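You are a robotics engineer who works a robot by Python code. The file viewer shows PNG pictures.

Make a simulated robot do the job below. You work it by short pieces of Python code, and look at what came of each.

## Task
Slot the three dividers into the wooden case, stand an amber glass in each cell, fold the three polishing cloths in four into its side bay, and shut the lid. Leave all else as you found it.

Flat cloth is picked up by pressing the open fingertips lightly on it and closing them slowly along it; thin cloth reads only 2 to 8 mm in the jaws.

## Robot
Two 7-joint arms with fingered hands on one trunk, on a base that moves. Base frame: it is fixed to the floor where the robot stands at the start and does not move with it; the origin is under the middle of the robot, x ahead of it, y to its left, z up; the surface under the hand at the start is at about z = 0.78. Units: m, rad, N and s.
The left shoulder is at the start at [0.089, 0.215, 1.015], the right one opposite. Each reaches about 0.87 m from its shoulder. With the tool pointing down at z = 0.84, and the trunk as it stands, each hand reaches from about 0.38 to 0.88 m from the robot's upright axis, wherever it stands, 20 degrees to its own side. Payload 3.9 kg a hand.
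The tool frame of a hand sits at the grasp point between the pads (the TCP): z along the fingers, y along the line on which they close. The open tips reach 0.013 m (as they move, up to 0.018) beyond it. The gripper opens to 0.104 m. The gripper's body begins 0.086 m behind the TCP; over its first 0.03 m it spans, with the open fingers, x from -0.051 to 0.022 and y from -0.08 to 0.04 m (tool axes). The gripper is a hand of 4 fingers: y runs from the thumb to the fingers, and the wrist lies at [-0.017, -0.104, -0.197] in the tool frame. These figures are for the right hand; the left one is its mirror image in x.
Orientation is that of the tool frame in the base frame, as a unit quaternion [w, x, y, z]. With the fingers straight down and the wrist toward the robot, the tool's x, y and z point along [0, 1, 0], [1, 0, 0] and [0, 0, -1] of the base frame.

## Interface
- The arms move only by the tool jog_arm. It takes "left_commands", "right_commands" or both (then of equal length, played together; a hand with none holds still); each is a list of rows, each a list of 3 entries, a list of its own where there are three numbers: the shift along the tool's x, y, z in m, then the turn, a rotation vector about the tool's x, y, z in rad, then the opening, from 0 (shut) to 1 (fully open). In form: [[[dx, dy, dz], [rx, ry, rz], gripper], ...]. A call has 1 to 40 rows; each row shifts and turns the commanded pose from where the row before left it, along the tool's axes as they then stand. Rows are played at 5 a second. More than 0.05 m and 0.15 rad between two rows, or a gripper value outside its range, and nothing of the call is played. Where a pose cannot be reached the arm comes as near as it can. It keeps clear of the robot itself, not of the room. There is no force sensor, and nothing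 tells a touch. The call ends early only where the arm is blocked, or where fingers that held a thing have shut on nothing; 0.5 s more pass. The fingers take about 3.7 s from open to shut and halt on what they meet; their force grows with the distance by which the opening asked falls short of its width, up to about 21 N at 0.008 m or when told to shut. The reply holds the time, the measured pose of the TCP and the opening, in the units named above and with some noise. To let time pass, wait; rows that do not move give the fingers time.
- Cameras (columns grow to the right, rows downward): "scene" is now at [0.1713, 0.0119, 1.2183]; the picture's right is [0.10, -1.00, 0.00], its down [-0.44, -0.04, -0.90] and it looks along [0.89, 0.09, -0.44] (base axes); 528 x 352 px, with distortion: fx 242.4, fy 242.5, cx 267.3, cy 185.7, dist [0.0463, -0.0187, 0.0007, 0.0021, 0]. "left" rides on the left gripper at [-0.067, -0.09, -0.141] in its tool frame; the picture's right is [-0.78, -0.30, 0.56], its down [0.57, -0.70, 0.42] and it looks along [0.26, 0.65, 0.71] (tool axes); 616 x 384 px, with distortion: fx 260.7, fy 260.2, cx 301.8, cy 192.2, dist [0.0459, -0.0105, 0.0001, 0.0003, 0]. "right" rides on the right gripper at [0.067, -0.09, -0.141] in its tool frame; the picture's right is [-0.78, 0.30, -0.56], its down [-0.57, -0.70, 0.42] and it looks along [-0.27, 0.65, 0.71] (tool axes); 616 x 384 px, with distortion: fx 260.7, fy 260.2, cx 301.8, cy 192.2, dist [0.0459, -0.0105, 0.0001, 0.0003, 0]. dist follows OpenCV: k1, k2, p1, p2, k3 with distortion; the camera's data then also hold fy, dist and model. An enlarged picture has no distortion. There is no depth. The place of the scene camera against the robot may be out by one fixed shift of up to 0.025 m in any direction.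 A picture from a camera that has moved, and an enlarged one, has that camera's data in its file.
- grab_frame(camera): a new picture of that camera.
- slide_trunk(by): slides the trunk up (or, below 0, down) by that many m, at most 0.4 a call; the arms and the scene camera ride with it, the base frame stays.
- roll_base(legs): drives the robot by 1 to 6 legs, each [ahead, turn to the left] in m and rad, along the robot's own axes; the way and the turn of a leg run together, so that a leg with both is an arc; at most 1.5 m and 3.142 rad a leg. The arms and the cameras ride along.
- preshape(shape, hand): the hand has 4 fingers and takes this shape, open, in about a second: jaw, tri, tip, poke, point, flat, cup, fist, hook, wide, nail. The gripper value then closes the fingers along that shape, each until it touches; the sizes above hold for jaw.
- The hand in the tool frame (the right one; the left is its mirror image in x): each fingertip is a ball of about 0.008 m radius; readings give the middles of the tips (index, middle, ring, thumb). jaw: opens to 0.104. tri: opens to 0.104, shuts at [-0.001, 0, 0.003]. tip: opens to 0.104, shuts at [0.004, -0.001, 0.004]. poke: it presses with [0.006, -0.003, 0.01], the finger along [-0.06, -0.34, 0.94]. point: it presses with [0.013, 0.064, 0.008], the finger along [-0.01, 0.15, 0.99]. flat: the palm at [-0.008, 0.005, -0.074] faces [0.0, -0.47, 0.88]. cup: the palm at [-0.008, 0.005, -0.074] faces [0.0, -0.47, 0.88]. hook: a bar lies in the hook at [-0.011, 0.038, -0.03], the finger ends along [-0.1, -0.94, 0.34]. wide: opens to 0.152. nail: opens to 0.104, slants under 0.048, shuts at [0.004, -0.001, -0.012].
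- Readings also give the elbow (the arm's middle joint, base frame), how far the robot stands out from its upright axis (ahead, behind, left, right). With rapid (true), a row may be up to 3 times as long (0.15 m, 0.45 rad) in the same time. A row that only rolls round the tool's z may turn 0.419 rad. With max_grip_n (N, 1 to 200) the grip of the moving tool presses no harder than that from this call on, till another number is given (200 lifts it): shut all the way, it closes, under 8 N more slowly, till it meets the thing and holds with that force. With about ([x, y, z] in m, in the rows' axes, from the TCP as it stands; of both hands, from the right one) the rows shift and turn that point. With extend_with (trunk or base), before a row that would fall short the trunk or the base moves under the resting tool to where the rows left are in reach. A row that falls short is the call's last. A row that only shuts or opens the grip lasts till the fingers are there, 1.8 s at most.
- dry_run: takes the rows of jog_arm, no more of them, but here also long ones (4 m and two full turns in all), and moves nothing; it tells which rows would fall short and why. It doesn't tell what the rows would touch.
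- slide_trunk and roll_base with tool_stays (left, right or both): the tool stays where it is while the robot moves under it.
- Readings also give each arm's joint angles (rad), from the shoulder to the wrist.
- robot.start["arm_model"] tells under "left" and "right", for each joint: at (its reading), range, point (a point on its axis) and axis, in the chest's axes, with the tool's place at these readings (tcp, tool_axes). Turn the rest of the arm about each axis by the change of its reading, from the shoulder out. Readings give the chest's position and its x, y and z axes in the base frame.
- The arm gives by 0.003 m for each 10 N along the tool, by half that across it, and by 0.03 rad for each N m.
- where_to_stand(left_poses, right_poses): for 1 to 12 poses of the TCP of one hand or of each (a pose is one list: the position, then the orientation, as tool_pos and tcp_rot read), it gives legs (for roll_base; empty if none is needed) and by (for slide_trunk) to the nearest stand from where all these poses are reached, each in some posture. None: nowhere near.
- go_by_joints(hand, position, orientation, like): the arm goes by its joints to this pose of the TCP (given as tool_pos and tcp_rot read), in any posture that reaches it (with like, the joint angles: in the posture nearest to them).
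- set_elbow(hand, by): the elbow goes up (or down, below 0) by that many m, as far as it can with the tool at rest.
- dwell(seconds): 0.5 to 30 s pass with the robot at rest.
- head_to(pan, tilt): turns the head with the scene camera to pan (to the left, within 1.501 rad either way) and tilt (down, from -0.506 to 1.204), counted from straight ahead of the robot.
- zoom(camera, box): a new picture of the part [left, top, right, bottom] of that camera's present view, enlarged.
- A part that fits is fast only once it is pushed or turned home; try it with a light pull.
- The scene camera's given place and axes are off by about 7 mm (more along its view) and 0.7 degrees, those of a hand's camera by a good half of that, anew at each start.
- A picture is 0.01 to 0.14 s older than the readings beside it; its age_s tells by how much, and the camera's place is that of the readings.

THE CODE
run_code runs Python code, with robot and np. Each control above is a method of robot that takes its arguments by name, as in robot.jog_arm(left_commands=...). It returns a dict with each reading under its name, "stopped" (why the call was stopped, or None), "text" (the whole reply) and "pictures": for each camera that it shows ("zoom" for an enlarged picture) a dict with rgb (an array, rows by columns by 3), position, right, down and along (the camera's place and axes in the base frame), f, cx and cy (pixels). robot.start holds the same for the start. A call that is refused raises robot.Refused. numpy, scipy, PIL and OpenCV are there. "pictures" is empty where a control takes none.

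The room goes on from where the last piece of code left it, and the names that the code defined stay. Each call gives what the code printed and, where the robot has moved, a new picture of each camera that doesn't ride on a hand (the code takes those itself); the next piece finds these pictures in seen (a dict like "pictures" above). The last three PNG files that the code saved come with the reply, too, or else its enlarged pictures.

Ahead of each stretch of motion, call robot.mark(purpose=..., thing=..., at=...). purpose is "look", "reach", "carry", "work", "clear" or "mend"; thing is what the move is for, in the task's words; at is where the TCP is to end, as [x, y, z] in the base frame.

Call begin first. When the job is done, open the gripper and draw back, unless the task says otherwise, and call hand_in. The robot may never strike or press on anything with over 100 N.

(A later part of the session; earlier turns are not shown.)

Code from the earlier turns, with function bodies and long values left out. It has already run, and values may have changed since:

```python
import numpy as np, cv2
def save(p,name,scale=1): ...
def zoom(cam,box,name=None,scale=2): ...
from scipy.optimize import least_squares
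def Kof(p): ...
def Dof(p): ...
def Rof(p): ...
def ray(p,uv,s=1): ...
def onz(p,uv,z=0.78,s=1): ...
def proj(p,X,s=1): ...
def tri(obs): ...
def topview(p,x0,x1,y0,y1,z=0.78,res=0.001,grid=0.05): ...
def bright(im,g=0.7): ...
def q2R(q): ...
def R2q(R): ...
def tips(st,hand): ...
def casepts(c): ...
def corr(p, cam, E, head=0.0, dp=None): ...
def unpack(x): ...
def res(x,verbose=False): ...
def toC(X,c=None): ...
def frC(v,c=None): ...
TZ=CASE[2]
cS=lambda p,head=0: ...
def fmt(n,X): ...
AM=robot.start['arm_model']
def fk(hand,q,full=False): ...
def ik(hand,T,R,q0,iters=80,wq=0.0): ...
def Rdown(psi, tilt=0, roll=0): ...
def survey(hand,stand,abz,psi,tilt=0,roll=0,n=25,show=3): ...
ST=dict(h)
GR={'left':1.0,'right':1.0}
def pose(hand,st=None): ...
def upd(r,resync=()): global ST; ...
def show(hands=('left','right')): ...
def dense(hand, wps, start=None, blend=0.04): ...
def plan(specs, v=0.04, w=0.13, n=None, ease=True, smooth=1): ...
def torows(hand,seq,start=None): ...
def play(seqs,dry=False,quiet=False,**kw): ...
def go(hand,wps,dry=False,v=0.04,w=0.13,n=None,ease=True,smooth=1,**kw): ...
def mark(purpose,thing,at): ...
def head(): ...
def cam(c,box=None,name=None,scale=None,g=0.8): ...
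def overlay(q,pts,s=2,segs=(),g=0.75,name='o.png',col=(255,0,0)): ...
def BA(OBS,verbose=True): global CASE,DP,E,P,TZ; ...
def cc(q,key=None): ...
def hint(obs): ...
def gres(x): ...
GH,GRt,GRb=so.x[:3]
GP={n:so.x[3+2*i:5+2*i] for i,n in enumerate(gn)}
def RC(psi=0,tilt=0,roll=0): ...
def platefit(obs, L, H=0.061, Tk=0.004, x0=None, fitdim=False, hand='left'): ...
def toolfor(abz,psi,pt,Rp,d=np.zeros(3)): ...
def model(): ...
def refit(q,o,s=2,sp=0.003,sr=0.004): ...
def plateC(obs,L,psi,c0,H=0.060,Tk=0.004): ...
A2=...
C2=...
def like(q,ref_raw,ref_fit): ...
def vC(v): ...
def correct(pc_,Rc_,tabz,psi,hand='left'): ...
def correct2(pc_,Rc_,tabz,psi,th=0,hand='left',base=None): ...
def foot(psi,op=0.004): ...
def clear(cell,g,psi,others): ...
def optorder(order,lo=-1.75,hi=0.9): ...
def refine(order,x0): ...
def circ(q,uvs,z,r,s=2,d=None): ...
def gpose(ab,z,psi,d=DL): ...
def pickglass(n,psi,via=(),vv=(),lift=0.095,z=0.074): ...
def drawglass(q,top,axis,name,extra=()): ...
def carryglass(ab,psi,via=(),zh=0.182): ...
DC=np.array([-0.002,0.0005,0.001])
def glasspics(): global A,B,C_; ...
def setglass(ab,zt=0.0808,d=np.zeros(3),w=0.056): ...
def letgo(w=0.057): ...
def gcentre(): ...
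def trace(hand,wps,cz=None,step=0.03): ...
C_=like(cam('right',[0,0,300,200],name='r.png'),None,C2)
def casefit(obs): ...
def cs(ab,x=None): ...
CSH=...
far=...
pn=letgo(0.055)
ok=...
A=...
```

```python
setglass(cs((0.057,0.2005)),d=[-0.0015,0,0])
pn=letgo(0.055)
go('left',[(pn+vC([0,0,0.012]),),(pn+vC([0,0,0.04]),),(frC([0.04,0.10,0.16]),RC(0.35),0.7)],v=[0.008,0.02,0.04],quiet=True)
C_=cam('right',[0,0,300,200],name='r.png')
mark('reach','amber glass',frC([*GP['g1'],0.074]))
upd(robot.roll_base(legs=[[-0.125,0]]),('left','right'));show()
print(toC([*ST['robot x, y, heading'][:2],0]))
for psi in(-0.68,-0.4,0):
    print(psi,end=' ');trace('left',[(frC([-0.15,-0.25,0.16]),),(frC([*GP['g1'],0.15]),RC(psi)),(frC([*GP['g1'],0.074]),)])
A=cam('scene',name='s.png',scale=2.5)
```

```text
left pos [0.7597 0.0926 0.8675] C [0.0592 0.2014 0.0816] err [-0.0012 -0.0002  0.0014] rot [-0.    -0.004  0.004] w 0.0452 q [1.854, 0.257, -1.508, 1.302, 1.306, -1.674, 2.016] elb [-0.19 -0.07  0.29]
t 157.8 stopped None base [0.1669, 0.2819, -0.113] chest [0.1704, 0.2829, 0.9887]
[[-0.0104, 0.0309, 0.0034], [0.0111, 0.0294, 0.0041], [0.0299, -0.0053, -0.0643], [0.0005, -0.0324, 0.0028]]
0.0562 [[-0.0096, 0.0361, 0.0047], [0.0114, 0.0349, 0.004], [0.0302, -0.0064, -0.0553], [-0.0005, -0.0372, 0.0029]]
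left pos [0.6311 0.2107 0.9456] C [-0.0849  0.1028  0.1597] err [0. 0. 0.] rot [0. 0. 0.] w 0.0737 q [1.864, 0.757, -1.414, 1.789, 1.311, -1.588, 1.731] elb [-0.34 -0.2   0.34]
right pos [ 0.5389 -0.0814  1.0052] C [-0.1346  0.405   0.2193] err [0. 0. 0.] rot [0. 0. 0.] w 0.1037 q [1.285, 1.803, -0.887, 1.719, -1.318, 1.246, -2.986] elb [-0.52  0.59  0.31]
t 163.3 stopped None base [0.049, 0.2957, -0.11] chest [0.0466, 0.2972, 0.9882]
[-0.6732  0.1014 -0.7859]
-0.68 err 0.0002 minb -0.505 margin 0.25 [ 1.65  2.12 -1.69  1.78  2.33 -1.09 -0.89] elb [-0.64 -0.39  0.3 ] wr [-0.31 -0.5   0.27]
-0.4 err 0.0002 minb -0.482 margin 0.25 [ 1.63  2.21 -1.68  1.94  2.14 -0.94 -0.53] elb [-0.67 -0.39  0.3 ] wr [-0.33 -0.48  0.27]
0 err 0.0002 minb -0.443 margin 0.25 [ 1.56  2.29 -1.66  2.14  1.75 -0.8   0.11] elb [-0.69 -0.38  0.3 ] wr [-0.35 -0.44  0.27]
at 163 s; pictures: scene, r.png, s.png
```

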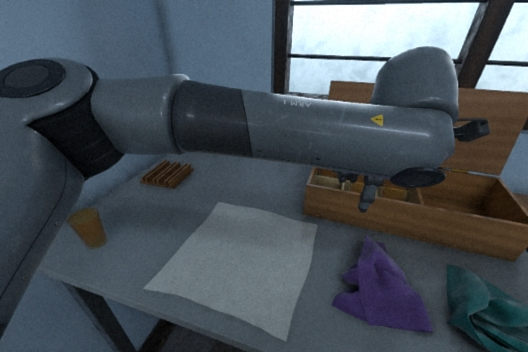

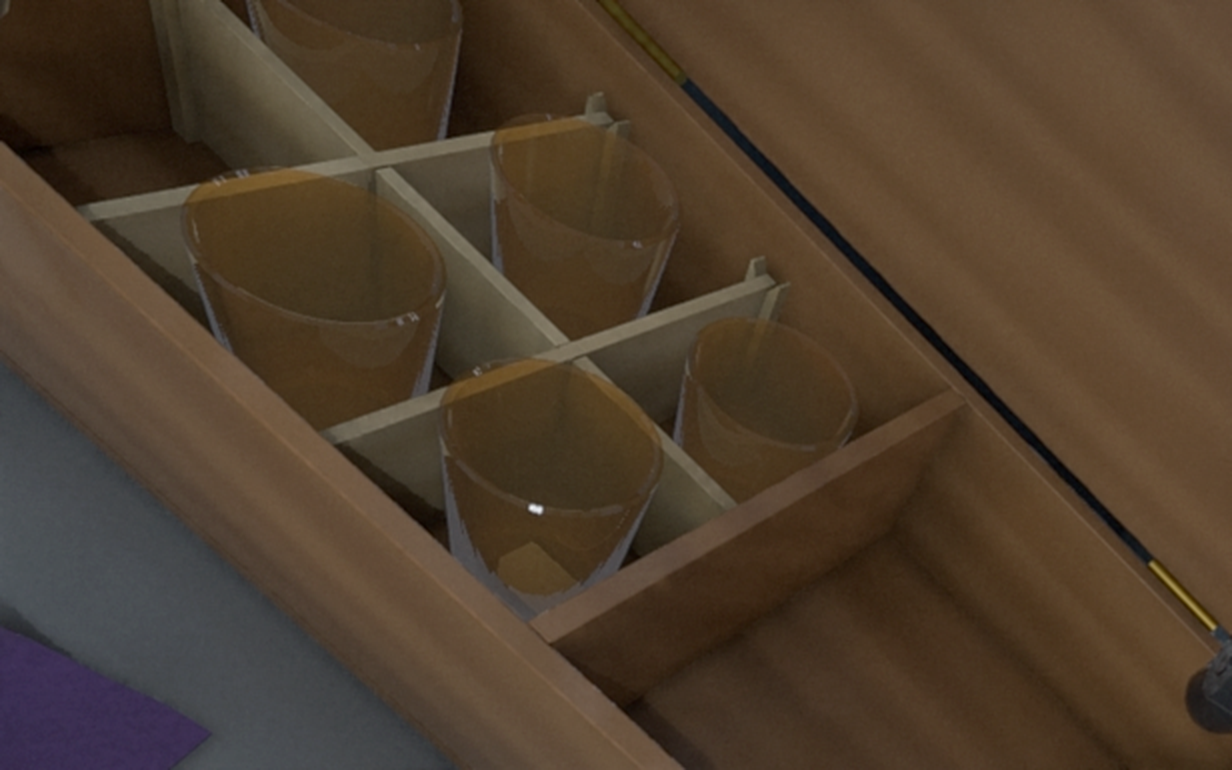

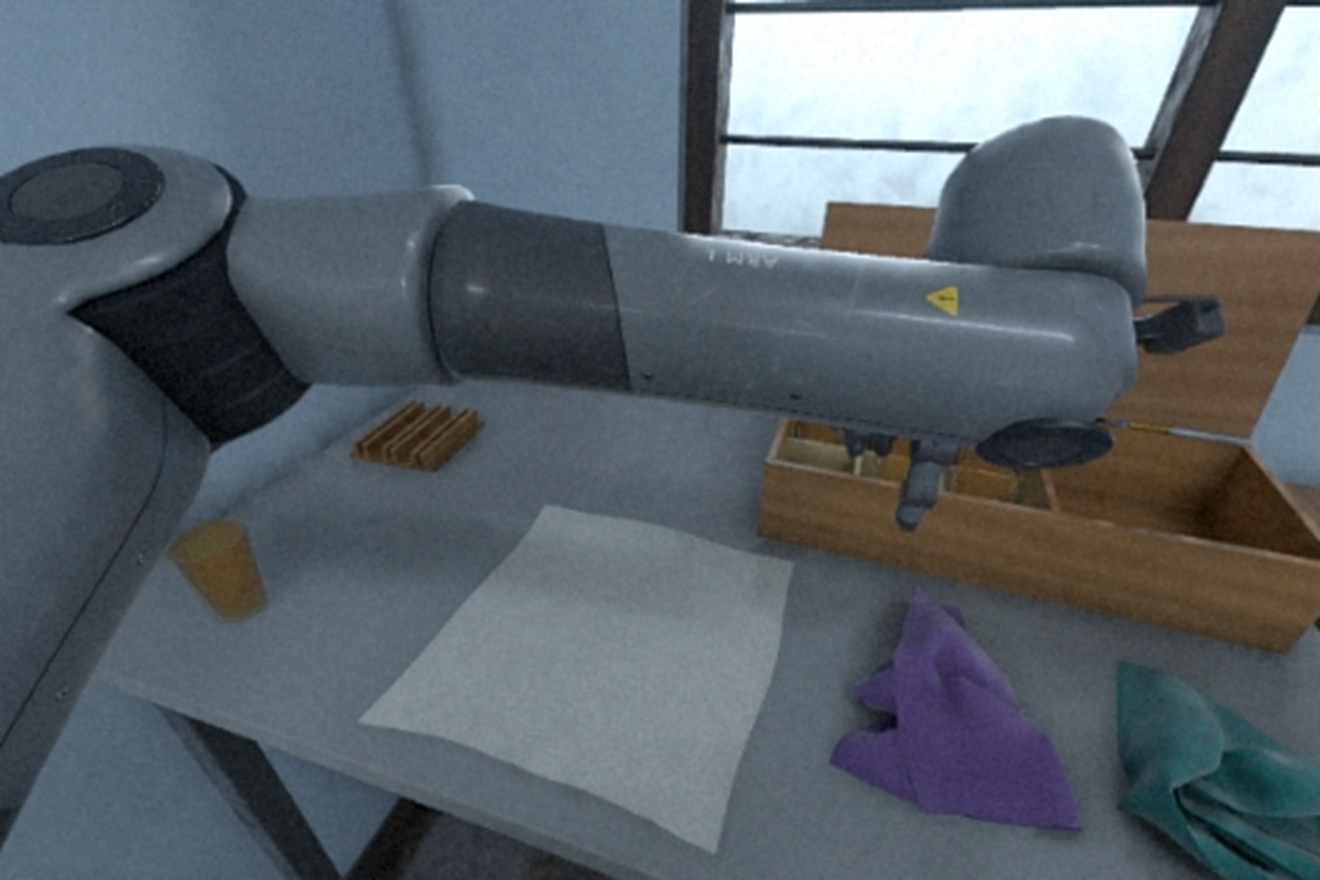

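```python
print([toC(onz(A,u,TZ,2.5)) for u in((358,720),(715,853),(794,563),(546,505),(758,535),(1284,652))])
ok=pickglass('g1',-0.1,via=[(frC([-0.17,-0.2,0.17]),RC(0.05),0.75)],vv=[0.045])
if ok and 0.04<ST['left_grip_width']<0.05:
    Sx=cam('scene');Zp=cam('scene',[320,220,528,352],name='z1.png')
    if carryglass(cs((0.0575,0.0535)),-0.68,via=[(frC([-0.10,-0.22,0.195]),)]):
        A=cam('scene',[260,90,420,230]);B=cam('left',[220,130,450,350])
        gc=gcentre();p_,R_=pose('left');top=p_+DC+R_@np.array([gc[0],gc[1],-0.0045]);print(toC(top))
        drawglass(A,top,R_[:,2],'o1.png');overlay(dict(B,position=B['position']+DC),[frC([*cs((a,b)),z]) for a,b,z in((0.0076,0.0076,0.093),(0.0962,0.0872,0.067),(0.0962,0.1666,0.067),(0.0076,0.2461,0.093))],name='o2.png')
```

```text
[array([-0.3039, -0.2458,  0.    ]), array([-0.3073,  0.0338,  0.    ]), array([-0.0265,  0.0416,  0.    ]), array([-0.0227, -0.2376,  0.    ]), array([ 0.0038, -0.0009,  0.    ]), array([0.001 , 0.4446, 0.    ])]
dry 17 every row is in reach
left fingertips at the last pose, as now bent (base frame): [[0.592, 0.736, 0.855], [0.597, 0.757, 0.855], [0.552, 0.788, 0.913], [0.508, 0.768, 0.856]]
left pos [0.552  0.7569 0.8589] C [-0.2409 -0.4266  0.073 ] err [-0.0004 -0.      0.    ] rot [-0.002 -0.001  0.001] w 0.0787 q [1.531, 2.274, -1.625, 2.087, 1.88, -0.806, -0.066] elb [-0.69 -0.38  0.3 ]
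t 167.3 stopped None base [0.049, 0.2957, -0.11] chest [0.046, 0.2975, 0.9872]
0.0452 [[-0.0091, 0.0296, 0.004], [0.0104, 0.0298, 0.0043], [0.0304, -0.0078, -0.0585], [0.0007, -0.0339, 0.003]]
gc [ 0.0007 -0.0012  0.0327]
dry 19 every row is in reach
left fingertips at the last pose, as now bent (base frame): [[0.797, 0.21, 0.964], [0.813, 0.222, 0.964], [0.801, 0.263, 1.027], [0.761, 0.262, 0.964]]
left pos [0.7842 0.2358 0.9673] C [0.0631 0.0562 0.1814] err [-0.0007 -0.0011  0.0004] rot [-0.004 -0.001 -0.002] w 0.0448 q [1.787, 0.641, -1.335, 0.993, 1.792, -1.094, 0.037] elb [-0.32 -0.17  0.31]
t 173.9 stopped None base [0.049, 0.2957, -0.11] chest [0.0462, 0.2973, 0.9879]
[0.0604 0.0545 0.1869]
at 174 s; pictures: scene, z1.png, o1.png, o2.png
```

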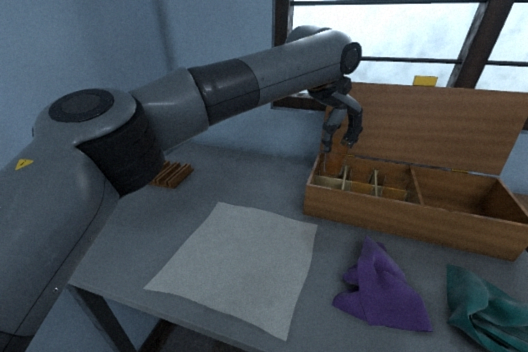

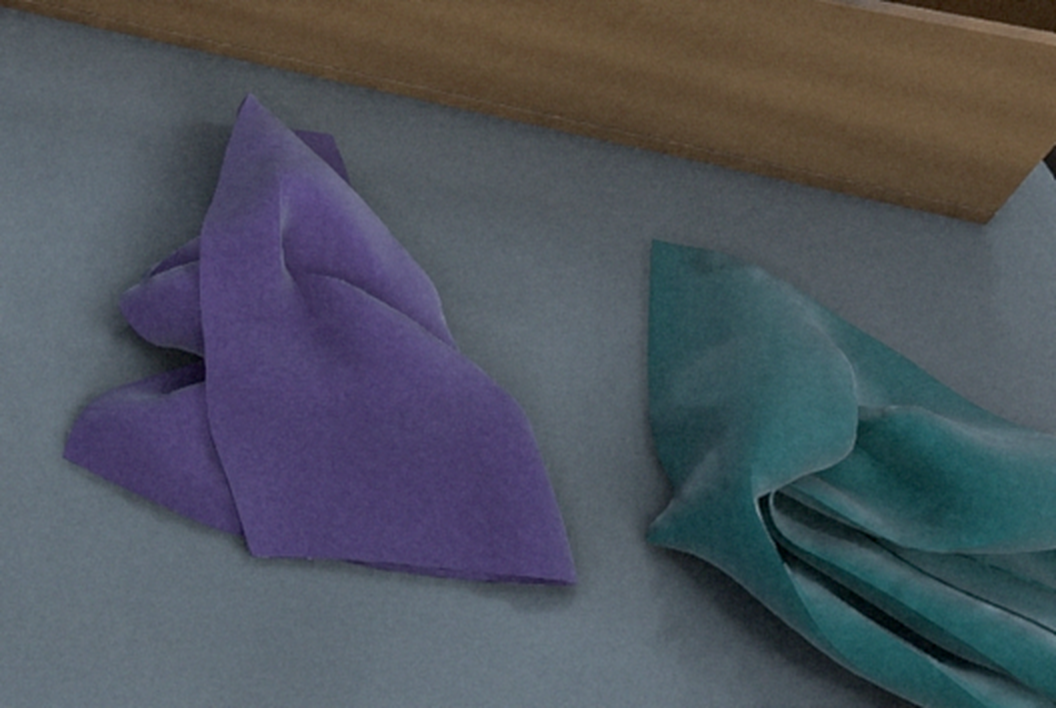

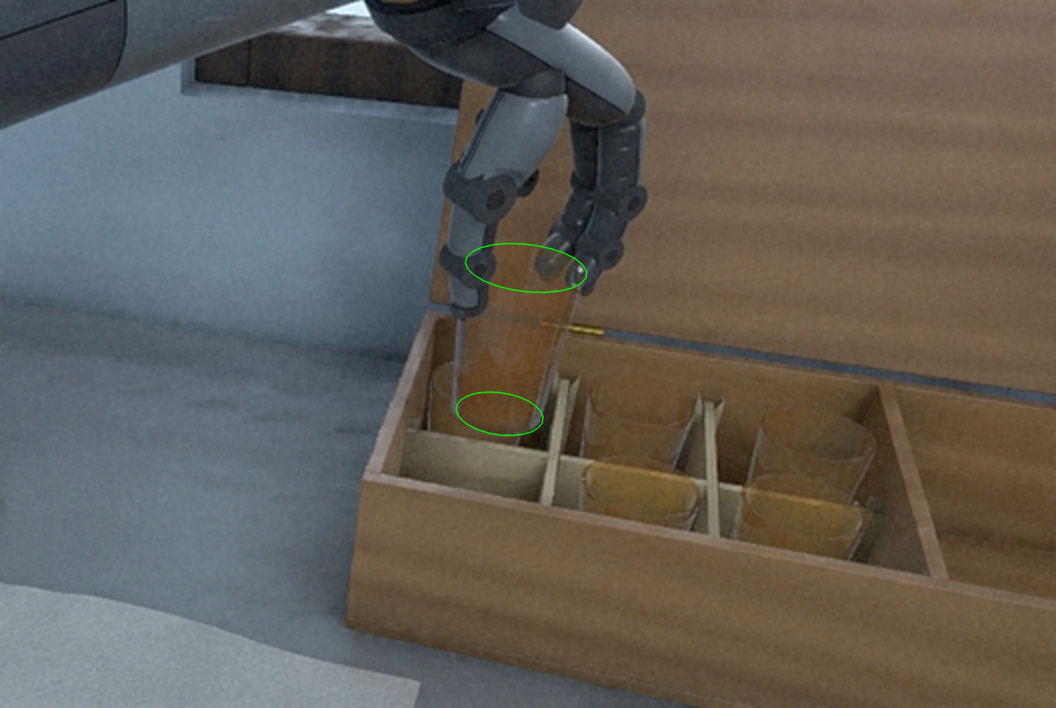

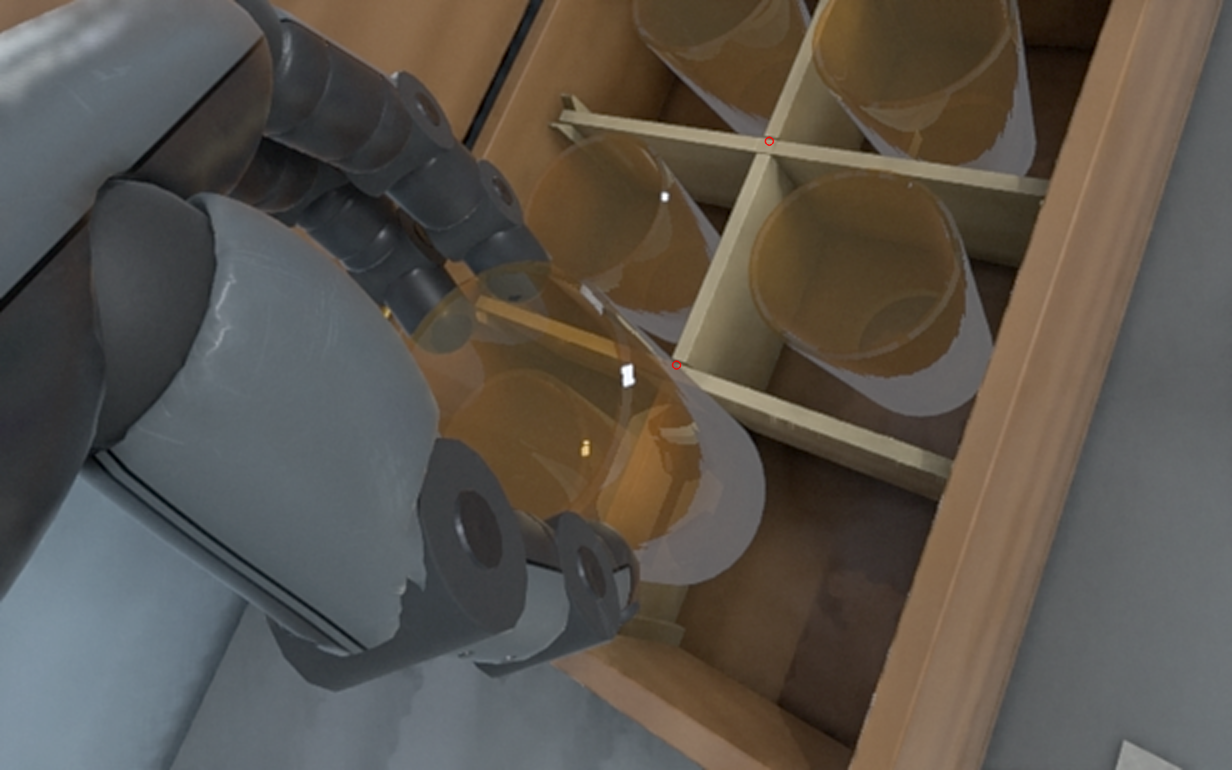

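```python
setglass(cs((0.0575,0.0535)))
pn=letgo(0.055)
go('left',[(pn+vC([0,0,0.012]),),(pn+vC([0,0,0.04]),),(frC([-0.03,-0.06,0.17]),RC(-0.5),0.5),(frC([-0.20,-0.21,0.14]),RC(-0.2),0.45)],v=[0.008,0.02,0.04,0.045])
A=cam('scene',[290,130,440,230],name='z1.png')
qr=np.array(ST['right_joint angles']);qflip=qr+[0,0,0,0,np.pi,-2*qr[5],np.pi]
def reach(hand,abz,psi,q0,cz=None,base=None,tilt=0,roll=0):
    ch=np.array(ST['chest position'],float);Rc=np.array(ST['chest axes']).T
    if cz: ch[2]=cz
    if base is not None: ch+=vC([base,0,0])
    q,e=ik(hand,Rc.T@(frC(abz)-ch),Rc.T@RC(psi,tilt,roll),q0,150);rg=np.array(AM[hand]['range']);pts=toC(fk(hand,q,True)[2]@Rc.T+ch)
    print(hand,abz,psi,'err %.3f margin %.2f'%(e,np.minimum(q-rg[:,0],rg[:,1]-q).min()),np.round(q,2),'elb',np.round(pts[3],2));return q
for nm,q0 in(('as is',qr),('flip',qflip)):
    print(nm)
    for abz,psi in(([-0.29,0.02,0.01],0),([-0.29,0.02,0.01],0.6),([-0.05,0.02,0.02],0),([-0.05,0.02,0.02],0.6),([-0.1,-0.09,0.01],1.57),([-0.16,0.1,0.01],1.57),([0.14,0.347,0.05],0),([0.05,0.347,0.05],0),([0.097,0.30,0.05],1.57),([-0.2,0.35,0.01],0.8),([-0.2,0.35,0.01],-0.8)):
        reach('right',abz,psi,q0,1.05)
```

```text
left pos [0.7847 0.2364 0.867 ] C [0.0635 0.0555 0.0811] err [-0.0003 -0.0004  0.0009] rot [-0.004  0.    -0.004] w 0.0445 q [1.648, 0.677, -1.412, 1.152, 1.702, -0.909, 0.117] elb [-0.32 -0.2   0.27]
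t 175.8 stopped None base [0.049, 0.2957, -0.11] chest [0.0462, 0.2974, 0.9879]
[[-0.0091, 0.0296, 0.004], [0.0117, 0.0299, 0.0048], [0.0307, -0.0043, -0.0638], [0.0008, -0.0335, 0.0029]]
0.0555 [[-0.01, 0.0351, 0.0035], [0.0109, 0.0354, 0.0031], [0.03, -0.0078, -0.0549], [0.0002, -0.0363, 0.003]]
left pos [0.5606 0.537  0.9258] C [-0.2011 -0.2102  0.1399] err [-0.0011  0.0003 -0.0001] rot [-0.003  0.005 -0.   ] w 0.0471 q [1.644, 2.037, -1.4, 2.416, 1.63, -0.984, 0.586] elb [-0.62 -0.39  0.31]
t 180.6 stopped None base [0.049, 0.2957, -0.11] chest [0.0459, 0.2974, 0.9873]
as is
right [-0.29, 0.02, 0.01] 0 err 0.000 margin 0.28 [ 1.35  0.55 -1.27  2.08 -2.34  1.73 -1.4 ] elb [-0.3   0.36  0.24]
right [-0.29, 0.02, 0.01] 0.6 err 0.000 margin 0.35 [ 1.27  0.77 -1.24  2.16 -2.29  1.28 -2.  ] elb [-0.32  0.43  0.24]
right [-0.05, 0.02, 0.02] 0 err 0.000 margin 0.61 [ 1.41  0.51 -1.23  1.31 -2.25  1.28 -1.96] elb [-0.29  0.35  0.26]
right [-0.05, 0.02, 0.02] 0.6 err 0.000 margin 0.30 [ 1.33  0.63 -1.2   1.3  -1.95  0.94 -2.7 ] elb [-0.3   0.39  0.24]
right [-0.1, -0.09, 0.01] 1.57 err 0.339 margin 0.03 [ 1.29  0.14 -0.91  0.68 -1.56  1.13 -2.97] elb [-0.31  0.26  0.2 ]
right [-0.16, 0.1, 0.01] 1.57 err 0.307 margin 0.03 [ 0.9   0.72 -0.78  1.47 -1.57  1.25 -2.97] elb [-0.35  0.45  0.15]
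right [0.14, 0.347, 0.05] 0 err 0.036 margin 0.03 [ 1.38  0.72 -1.23  0.46 -1.62  0.87 -2.97] elb [-0.3   0.41  0.27]
right [0.05, 0.347, 0.05] 0 err 0.000 margin 0.30 [ 1.21  1.1  -1.12  1.18 -1.85  0.95 -2.7 ] elb [-0.36  0.51  0.27]
right [0.097, 0.3, 0.05] 1.57 err 0.620 margin 0.03 [ 1.57  0.53 -2.54  0.38  0.59  1.75 -2.97] elb [-0.29  0.36  0.27]
right [-0.2, 0.35, 0.01] 0.8 err 0.189 margin 0.03 [ 0.04  1.32 -0.09  1.93 -1.57  1.01 -2.97] elb [-0.56  0.6   0.19]
right [-0.2, 0.35, 0.01] -0.8 err 0.000 margin 0.32 [ 1.04  1.47 -1.1   2.19 -2.2   1.58 -1.3 ] elb [-0.45  0.58  0.29]
flip
right [-0.29, 0.02, 0.01] 0 err 0.000 margin 0.16 [ 1.17  0.53 -1.45  2.31  0.57 -1.84  1.95] elb [-0.31  0.38  0.18]
right [-0.29, 0.02, 0.01] 0.6 err 0.000 margin 0.11 [ 1.07  0.75 -1.4   2.4   0.51 -1.4   1.34] elb [-0.33  0.44  0.18]
right [-0.05, 0.02, 0.02] 0 err 0.000 margin 0.66 [ 1.33  0.52 -1.36  1.61  0.75 -1.35  1.5 ] elb [-0.3   0.36  0.23]
right [-0.05, 0.02, 0.02] 0.6 err 0.000 margin 0.86 [ 1.28  0.64 -1.31  1.65  0.93 -0.99  0.85] elb [-0.31  0.4   0.23]
right [-0.1, -0.09, 0.01] 1.57 err 0.000 margin 0.71 [ 1.38  0.31 -1.2   1.23  1.66 -0.97 -0.47] elb [-0.29  0.3   0.23]
right [-0.16, 0.1, 0.01] 1.57 err 0.000 margin 0.58 [ 1.16  0.98 -1.16  1.93  1.71 -0.94 -0.47] elb [-0.35  0.49  0.24]
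right [0.14, 0.347, 0.05] 0 err 0.000 margin 0.88 [ 1.31  0.76 -1.2   0.91  1.19 -0.93  0.54] elb [-0.31  0.42  0.25]
right [0.05, 0.347, 0.05] 0 err 0.000 margin 0.96 [ 1.17  1.13 -1.2   1.55  1.05 -0.98  0.87] elb [-0.37  0.52  0.26]
right [0.097, 0.3, 0.05] 1.57 err 0.049 margin 0.47 [ 1.31  0.58 -0.65  0.58  1.61 -1.54 -1.35] elb [-0.3   0.38  0.25]
right [-0.2, 0.35, 0.01] 0.8 err 0.000 margin 0.15 [ 0.84  1.85 -1.14  2.37  1.56 -0.51 -0.  ] elb [-0.54  0.6   0.34]
right [-0.2, 0.35, 0.01] -0.8 err 0.000 margin 0.04 [ 0.86  1.47 -1.18  2.47  0.73 -1.65  2.11] elb [-0.46  0.58  0.27]
at 181 s; pictures: scene, z1.png
```

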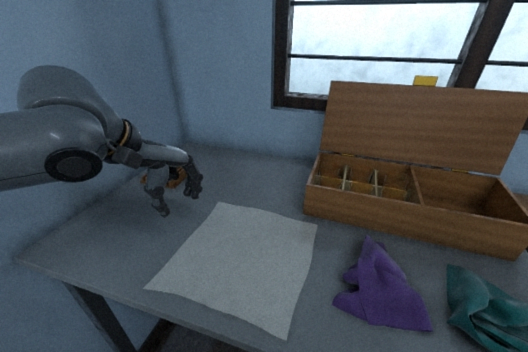

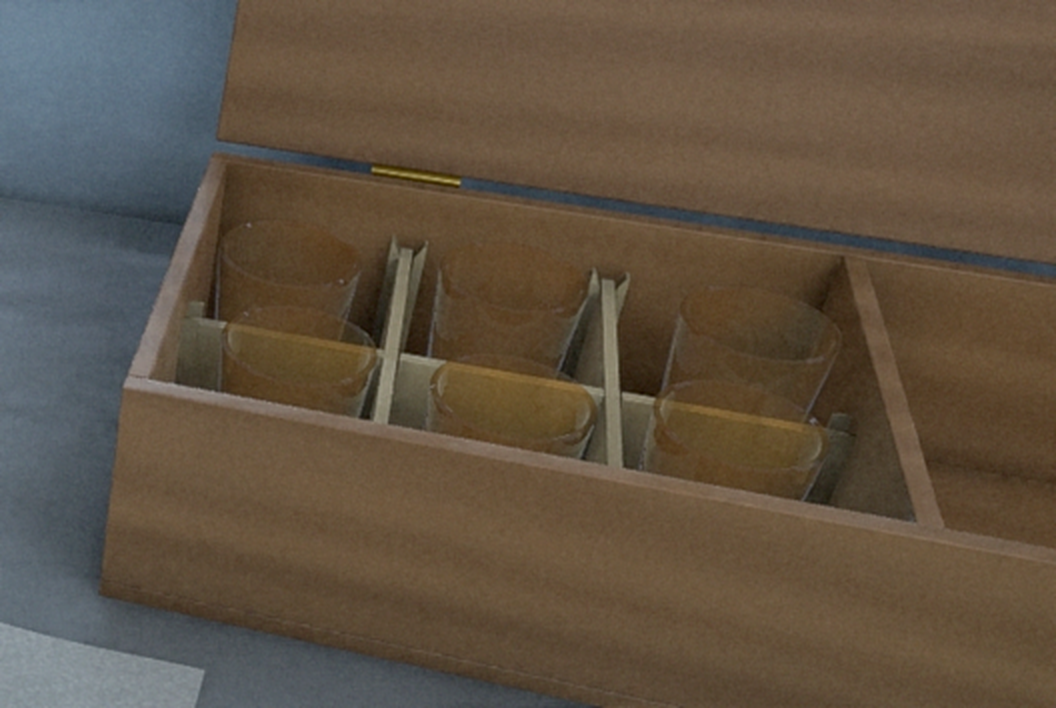

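```python
ql=np.array(ST['left_joint angles'])
for cz in(1.05,1.12):
    print(cz)
    for abz,psi in(([-0.29,-0.23,0.01],0),([-0.29,-0.23,0.01],-0.5),([-0.29,-0.23,0.12],0),([-0.33,-0.23,0.05],-0.5),([-0.15,-0.23,0.01],-1.57),([-0.15,0.03,0.02],-1.57),([-0.3,-0.05,0.01],-0.5),([-0.15,-0.05,0.42],-0.5)): reach('left',abz,psi,ql,cz)
    for abz,psi in(([-0.29,0.02,0.01],0),([-0.29,0.02,0.01],0.5),([-0.33,0.02,0.05],0.5),([-0.3,0.2,0.01],0.5),([0.14,0.347,0.05],0),([-0.1,-0.09,0.01],1.57),([-0.15,0.2,0.42],0.5)): reach('right',abz,psi,qflip,cz)
```

```text
1.05
left [-0.29, -0.23, 0.01] 0 err 0.126 margin 0.03 [ 1.03  2.25 -1.71  2.48  0.47 -0.53  1.32] elb [-0.67 -0.38  0.39]
left [-0.29, -0.23, 0.01] -0.5 err 0.064 margin 0.03 [ 1.48  2.24 -1.98  2.48  1.31 -0.46  0.15] elb [-0.68 -0.39  0.36]
left [-0.29, -0.23, 0.12] 0 err 0.184 margin 0.03 [ 1.81  2.54 -1.89  2.48  1.25 -0.97  0.7 ] elb [-0.75 -0.36  0.32]
left [-0.33, -0.23, 0.05] -0.5 err 0.154 margin 0.03 [ 1.41  2.54 -1.74  2.48  1.71 -0.58 -0.15] elb [-0.75 -0.34  0.37]
left [-0.15, -0.23, 0.01] -1.57 err 0.000 margin 0.40 [ 1.43  1.45 -1.61  1.59  2.46 -1.13 -1.47] elb [-0.46 -0.37  0.33]
left [-0.15, 0.03, 0.02] -1.57 err 0.000 margin 0.64 [ 1.46  1.09 -1.47  1.87  2.08 -0.82 -0.76] elb [-0.38 -0.31  0.32]
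left [-0.3, -0.05, 0.01] -0.5 err 0.177 margin 0.03 [ 1.96  1.81 -2.54  2.48  0.39 -0.68  1.23] elb [-0.56 -0.4   0.37]
left [-0.15, -0.05, 0.42] -0.5 err 0.000 margin 0.56 [ 1.99  1.35 -1.14  1.79  1.92 -1.44  0.49] elb [-0.45 -0.32  0.44]
right [-0.29, 0.02, 0.01] 0 err 0.000 margin 0.16 [ 1.17  0.53 -1.45  2.31  0.57 -1.84  1.95] elb [-0.31  0.38  0.18]
right [-0.29, 0.02, 0.01] 0.5 err 0.000 margin 0.12 [ 1.08  0.71 -1.41  2.39  0.49 -1.48  1.44] elb [-0.33  0.43  0.18]
right [-0.33, 0.02, 0.05] 0.5 err 0.011 margin 0.03 [ 0.98  0.6  -1.28  2.48  0.49 -1.72  1.4 ] elb [-0.34  0.41  0.15]
right [-0.3, 0.2, 0.01] 0.5 err 0.133 margin 0.03 [-0.03  0.9  -0.56  2.48  0.37 -1.46  0.64] elb [-0.58  0.54  0.07]
right [0.14, 0.347, 0.05] 0 err 0.000 margin 0.88 [ 1.31  0.76 -1.2   0.91  1.19 -0.93  0.54] elb [-0.31  0.42  0.25]
right [-0.1, -0.09, 0.01] 1.57 err 0.000 margin 0.71 [ 1.38  0.31 -1.2   1.23  1.66 -0.97 -0.47] elb [-0.29  0.3   0.23]
right [-0.15, 0.2, 0.42] 0.5 err 0.000 margin 0.36 [ 1.71  1.2  -0.75  1.83  1.71 -1.64  0.65] elb [-0.38  0.5   0.4 ]
1.12
left [-0.29, -0.23, 0.01] 0 err 0.000 margin 0.04 [ 1.25  2.   -2.16  2.47  0.01 -0.54  1.65] elb [-0.62 -0.4   0.42]
left [-0.29, -0.23, 0.01] -0.5 err 0.000 margin 0.08 [ 1.29  2.03 -2.12  2.43  0.61 -0.21  0.7 ] elb [-0.63 -0.4   0.43]
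left [-0.29, -0.23, 0.12] 0 err 0.199 margin 0.03 [ 1.17  2.44 -1.65  2.48  0.87 -0.58  1.02] elb [-0.72 -0.35  0.47]
left [-0.33, -0.23, 0.05] -0.5 err 0.106 margin 0.03 [ 1.55  2.38 -2.24  2.48  1.16 -0.44  0.08] elb [-0.72 -0.37  0.42]
left [-0.15, -0.23, 0.01] -1.57 err 0.000 margin 0.41 [ 1.3   1.36 -1.62  1.52  2.46 -1.04 -1.56] elb [-0.44 -0.37  0.38]
left [-0.15, 0.03, 0.02] -1.57 err 0.000 margin 0.71 [ 1.36  1.01 -1.53  1.81  2.01 -0.73 -0.81] elb [-0.37 -0.3   0.35]
left [-0.3, -0.05, 0.01] -0.5 err 0.039 margin 0.03 [ 1.45  1.53 -2.26  2.48 -0.   -0.67  1.57] elb [-0.49 -0.39  0.4 ]
left [-0.15, -0.05, 0.42] -0.5 err 0.000 margin 0.52 [ 1.89  1.44 -1.19  1.99  1.86 -1.29  0.54] elb [-0.47 -0.35  0.49]
right [-0.29, 0.02, 0.01] 0 err 0.000 margin 0.24 [ 0.99  0.49 -1.54  2.19  0.34 -1.77  1.9 ] elb [-0.34  0.38  0.2 ]
right [-0.29, 0.02, 0.01] 0.5 err 0.000 margin 0.24 [ 0.92  0.67 -1.5   2.27  0.28 -1.39  1.41] elb [-0.35  0.43  0.2 ]
right [-0.33, 0.02, 0.05] 0.5 err 0.000 margin 0.09 [ 0.94  0.64 -1.48  2.42  0.3  -1.56  1.45] elb [-0.35  0.43  0.2 ]
right [-0.3, 0.2, 0.01] 0.5 err 0.073 margin 0.03 [ 0.59  1.41 -1.35  2.48  0.17 -0.98  1.25] elb [-0.49  0.59  0.29]
right [0.14, 0.347, 0.05] 0 err 0.000 margin 0.78 [ 1.24  0.68 -1.25  0.81  1.18 -0.8   0.55] elb [-0.31  0.41  0.29]
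right [-0.1, -0.09, 0.01] 1.57 err 0.000 margin 0.64 [ 1.3   0.24 -1.27  1.12  1.64 -0.89 -0.56] elb [-0.3   0.28  0.27]
right [-0.15, 0.2, 0.42] 0.5 err 0.000 margin 0.49 [ 1.57  1.3  -0.78  2.02  1.67 -1.5   0.7 ] elb [-0.4   0.52  0.44]
at 181 s; pictures: none, as the robot has not moved
```

```python
mark('reach','white polishing cloth',frC([-0.29,0.02,0.01]))
upd(robot.roll_base(legs=[[-0.08,0]]),('left','right'));print(ST['stopped'],toC([*ST['robot x, y, heading'][:2],0]))
upd(robot.slide_trunk(by=0.09),('left','right'));show()
qg=reach('right',[-0.27,0.10,0.22],0.6,qflip)
try:
    upd(robot.go_by_joints(hand='right',position=frC([-0.27,0.10,0.22]).tolist(),orientation=R2q(RC(0.6)),like=qg.tolist()),('right',));show(('right',))
except robot.Refused as e: print('refused',e)
upd(robot.head_to(pan=0.2,tilt=0.85))
```

```text
None [-0.7527  0.0986 -0.7859]
left pos [0.4836 0.5461 1.0155] C [-0.2786 -0.2082  0.2296] err [0. 0. 0.] rot [0. 0. 0.] w 0.0471 q [1.641, 2.03, -1.393, 2.409, 1.639, -0.988, 0.583] elb [-0.7  -0.39  0.4 ]
right pos [ 0.4622 -0.0711  1.0951] C [-0.212   0.4057  0.3092] err [0. 0. 0.] rot [0. 0. 0.] w 0.1037 q [1.297, 1.803, -0.901, 1.719, -1.318, 1.246, -2.986] elb [-0.6   0.59  0.4 ]
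t 183.8 stopped None base [-0.0293, 0.3098, -0.108] chest [-0.031, 0.3059, 1.0771]
right [-0.27, 0.1, 0.22] 0.6 err 0.000 margin 0.18 [ 1.4   1.14 -1.01  2.33  1.28 -1.29  0.99] elb [-0.44  0.51  0.35]
right pos [0.4479 0.2396 1.0052] C [-0.2704  0.1002  0.2193] err [0. 0. 0.] rot [0. 0. 0.] w 0.1037 q [1.37, 1.127, -0.979, 2.332, 1.271, -1.307, 0.986] elb [-0.44  0.51  0.34]
t 188.9 stopped None base [-0.0293, 0.3098, -0.108] chest [-0.0313, 0.306, 1.0775]
at 190 s; pictures: scene
```

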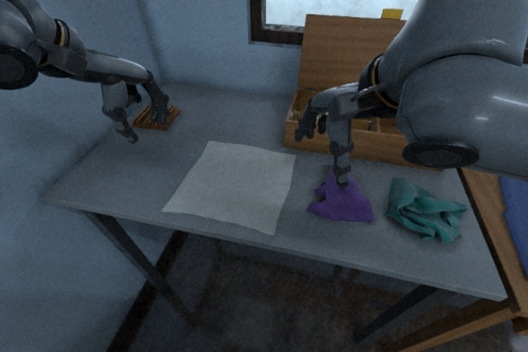

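```python
upd(robot.preshape(shape='tri',hand='right'));GR['right']=1.0
A=cam('scene',[150,130,320,245])
WC={n:toC(onz(A,u,TZ+0.001,2)) for n,u in {}.items()}
S_=cam('scene')
print([toC(onz(S_,u,TZ+0.001)) for u in((163,210),(274,234),(296,154),(209,141))])
pL0=frC([-0.304+0.014,-0.246+0.028,0.0]);pR0=frC([-0.307+0.014,0.034-0.028,0.0])
sq=plan({'left':[(pL0+[0,0,0.09],RC(0),0.39),(pL0+[0,0,0.03],)],'right':[(pR0+[0,0,0.09],RC(0),0.39),(pR0+[0,0,0.03],)]},v=[0.04,0.025])
r=play(sq,dry=True)
if 'every row' in r['text']:
    mark('reach','white polishing cloth',pL0+[0,0,0.01])
    play(sq)
    A=cam('scene',[140,130,320,250]);overlay(A,list(tips(ST,'left'))+list(tips(ST,'right')),name='o.png');B=cam('left',name='l.png');C_=cam('right',name='r.png')
```

```text
[array([-0.3019, -0.2407,  0.001 ]), array([-0.305 ,  0.0346,  0.001 ]), array([-0.022 ,  0.0422,  0.001 ]), array([-0.0255, -0.2349,  0.001 ])]
dry 10 every row is in reach
left fingertips at the last pose, as now bent (base frame): [[0.503, 0.544, 0.812], [0.506, 0.564, 0.812], [0.471, 0.589, 0.87], [0.442, 0.562, 0.813]]
right fingertips at the last pose, as now bent (base frame): [[0.499, 0.34, 0.814], [0.497, 0.317, 0.813], [0.428, 0.308, 0.866], [0.38, 0.345, 0.816]]
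left pos [0.4744 0.558  0.816 ] C [-0.2894 -0.2187  0.0301] err [0.0007 0.0006 0.0001] rot [0.    0.003 0.005] w 0.0407 q [1.738, 1.894, -2.295, 2.428, 0.569, -0.653, 1.328] elb [-0.66 -0.4   0.38]
right pos [0.4394 0.3361 0.8163] C [-0.2925  0.0059  0.0304] err [0.0005 0.     0.0004] rot [-0.    -0.003  0.   ] w 0.0395 q [1.33, 0.56, -1.499, 2.105, 0.684, -1.609, 1.901] elb [-0.38  0.37  0.26]
t 193.7 stopped None base [-0.0293, 0.3098, -0.108] chest [-0.0311, 0.306, 1.0771]
at 194 s; pictures: scene, o.png, l.png, r.png
```

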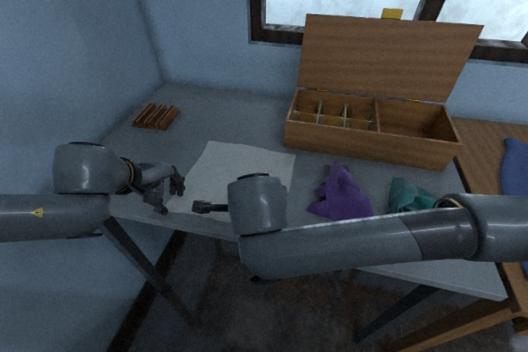

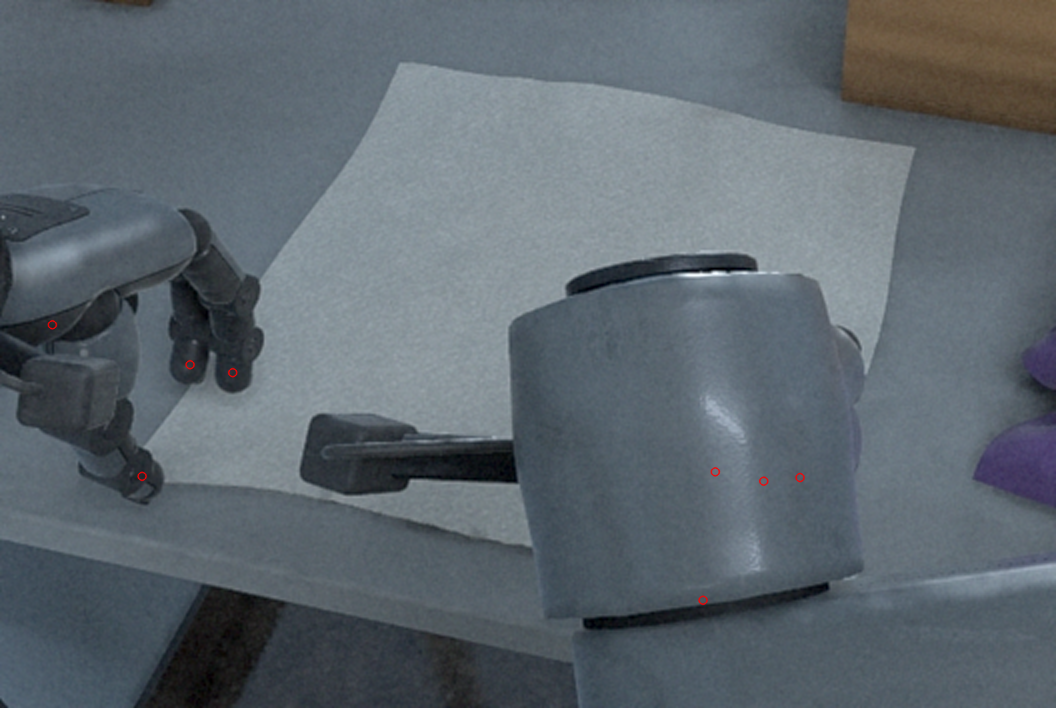

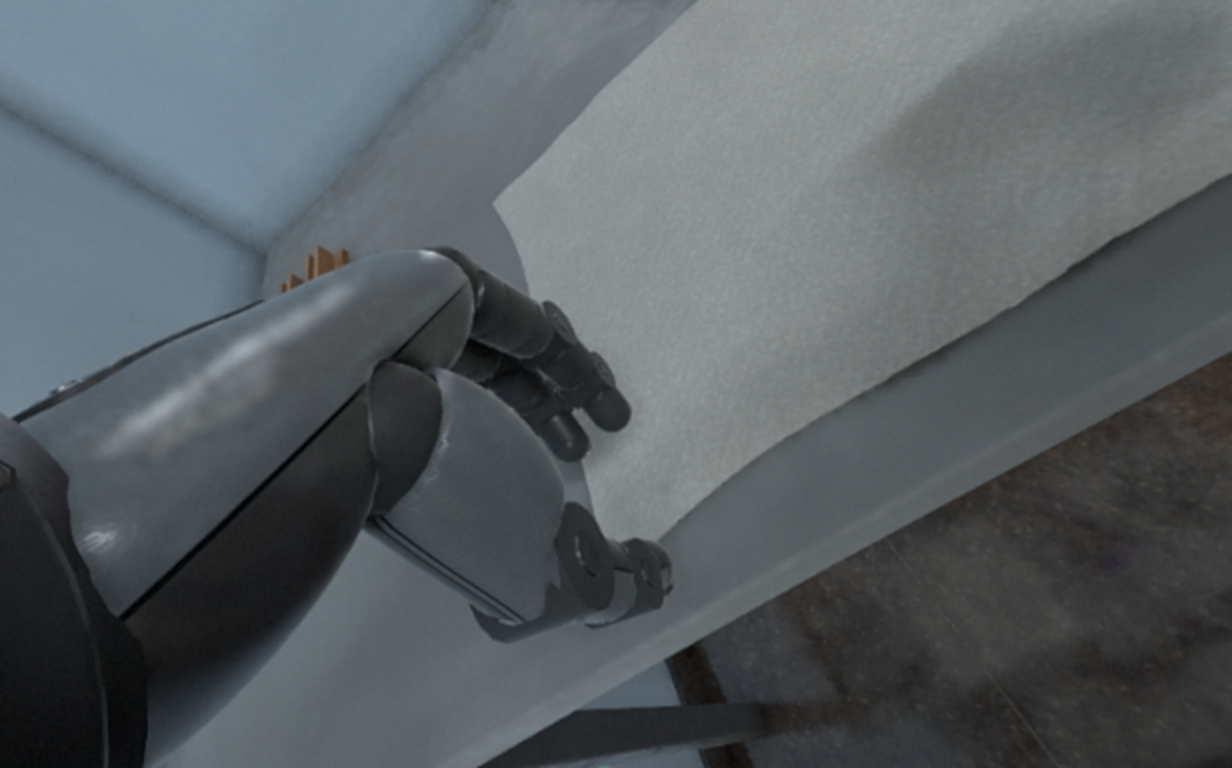

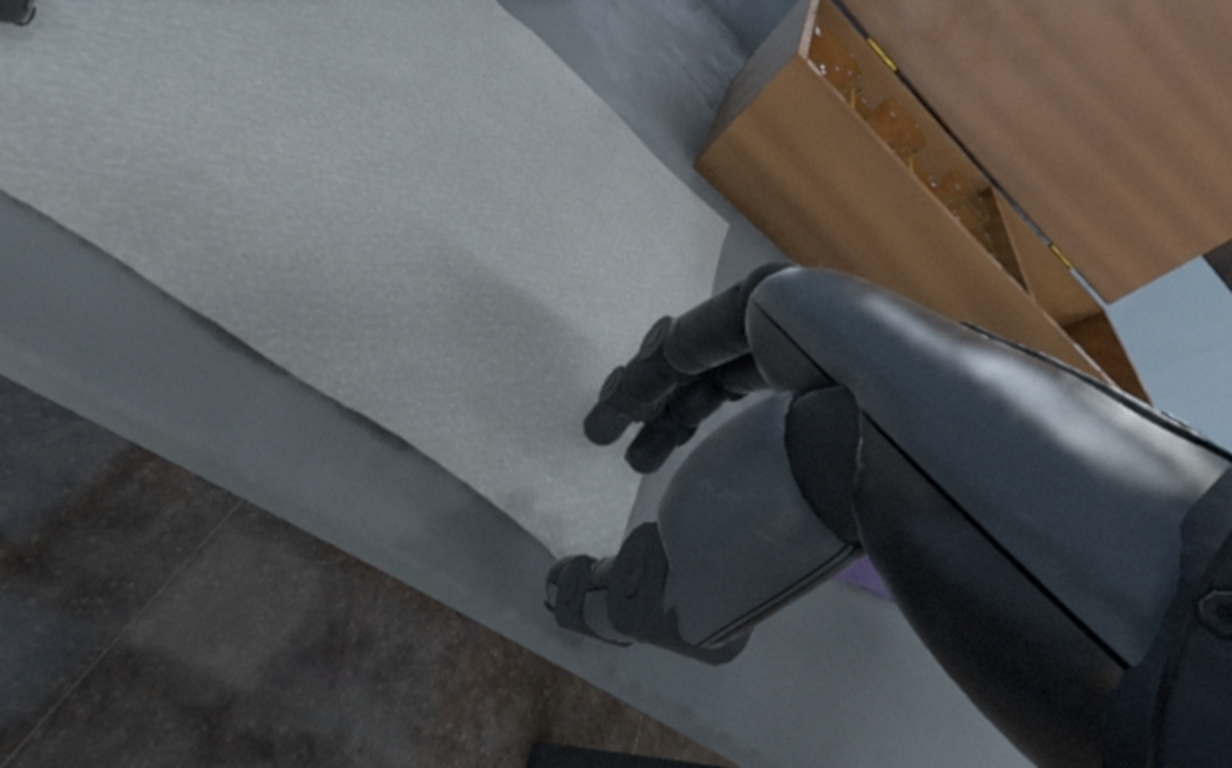

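```python
print([toC(onz(B,u,TZ+0.001,2)) for u in((665,535),(750,462),(598,520),(493,204))])
print([toC(onz(C_,u,TZ+0.001,2)) for u in((555,557),(400,437),(625,535),(729,225),(694,165))])
sq=plan({'left':[(pL0+[0,0,0.014],),(pL0+[0,0,0.0085],)],'right':[(pR0+[0,0,0.014],),(pR0+[0,0,0.0085],)]},v=[0.008,0.003],smooth=0)
play(sq);print(ST['left_fingertips'],ST['right_fingertips'])
B=cam('left',[220,150,420,340],name='l.png');C_=cam('right',[200,150,400,340],name='r.png')
```

```text
[array([-0.3   , -0.2206,  0.001 ]), array([-0.2942, -0.1815,  0.001 ]), array([-0.28 , -0.244,  0.001]), array([-0.0246, -0.2408,  0.001 ])]
[array([-0.3058,  0.0089,  0.001 ]), array([-0.2977, -0.059 ,  0.001 ]), array([-0.2832,  0.0338,  0.001 ]), array([-0.0301,  0.0418,  0.001 ]), array([ 0.0009, -0.0005,  0.001 ])]
left pos [0.4743 0.5578 0.7968] C [-0.2895 -0.2185  0.0109] err [0.0006 0.0004 0.0024] rot [-0.008  0.003  0.003] w 0.041 q [1.522, 1.855, -2.138, 2.396, 0.466, -0.625, 1.419] elb [-0.65 -0.4   0.38]
right pos [0.4389 0.3365 0.7952] C [-0.293   0.0056  0.0093] err [0.     0.0004 0.0008] rot [0. 0. 0.] w 0.0395 q [1.302, 0.543, -1.536, 2.077, 0.639, -1.583, 1.911] elb [-0.38  0.37  0.25]
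t 195.3 stopped None base [-0.0293, 0.3098, -0.108] chest [-0.0318, 0.3058, 1.077]
[[-0.0091, 0.0281, 0.004], [0.0104, 0.0282, 0.0046], [0.0298, -0.0073, -0.0537], [0.0004, -0.0288, 0.0034]] [[0.009, 0.0279, 0.0034], [-0.0104, 0.0279, 0.0034], [-0.0301, -0.0073, -0.0529], [-0.0006, -0.0295, 0.0025]]
at 195 s; pictures: scene, l.png, r.png
```

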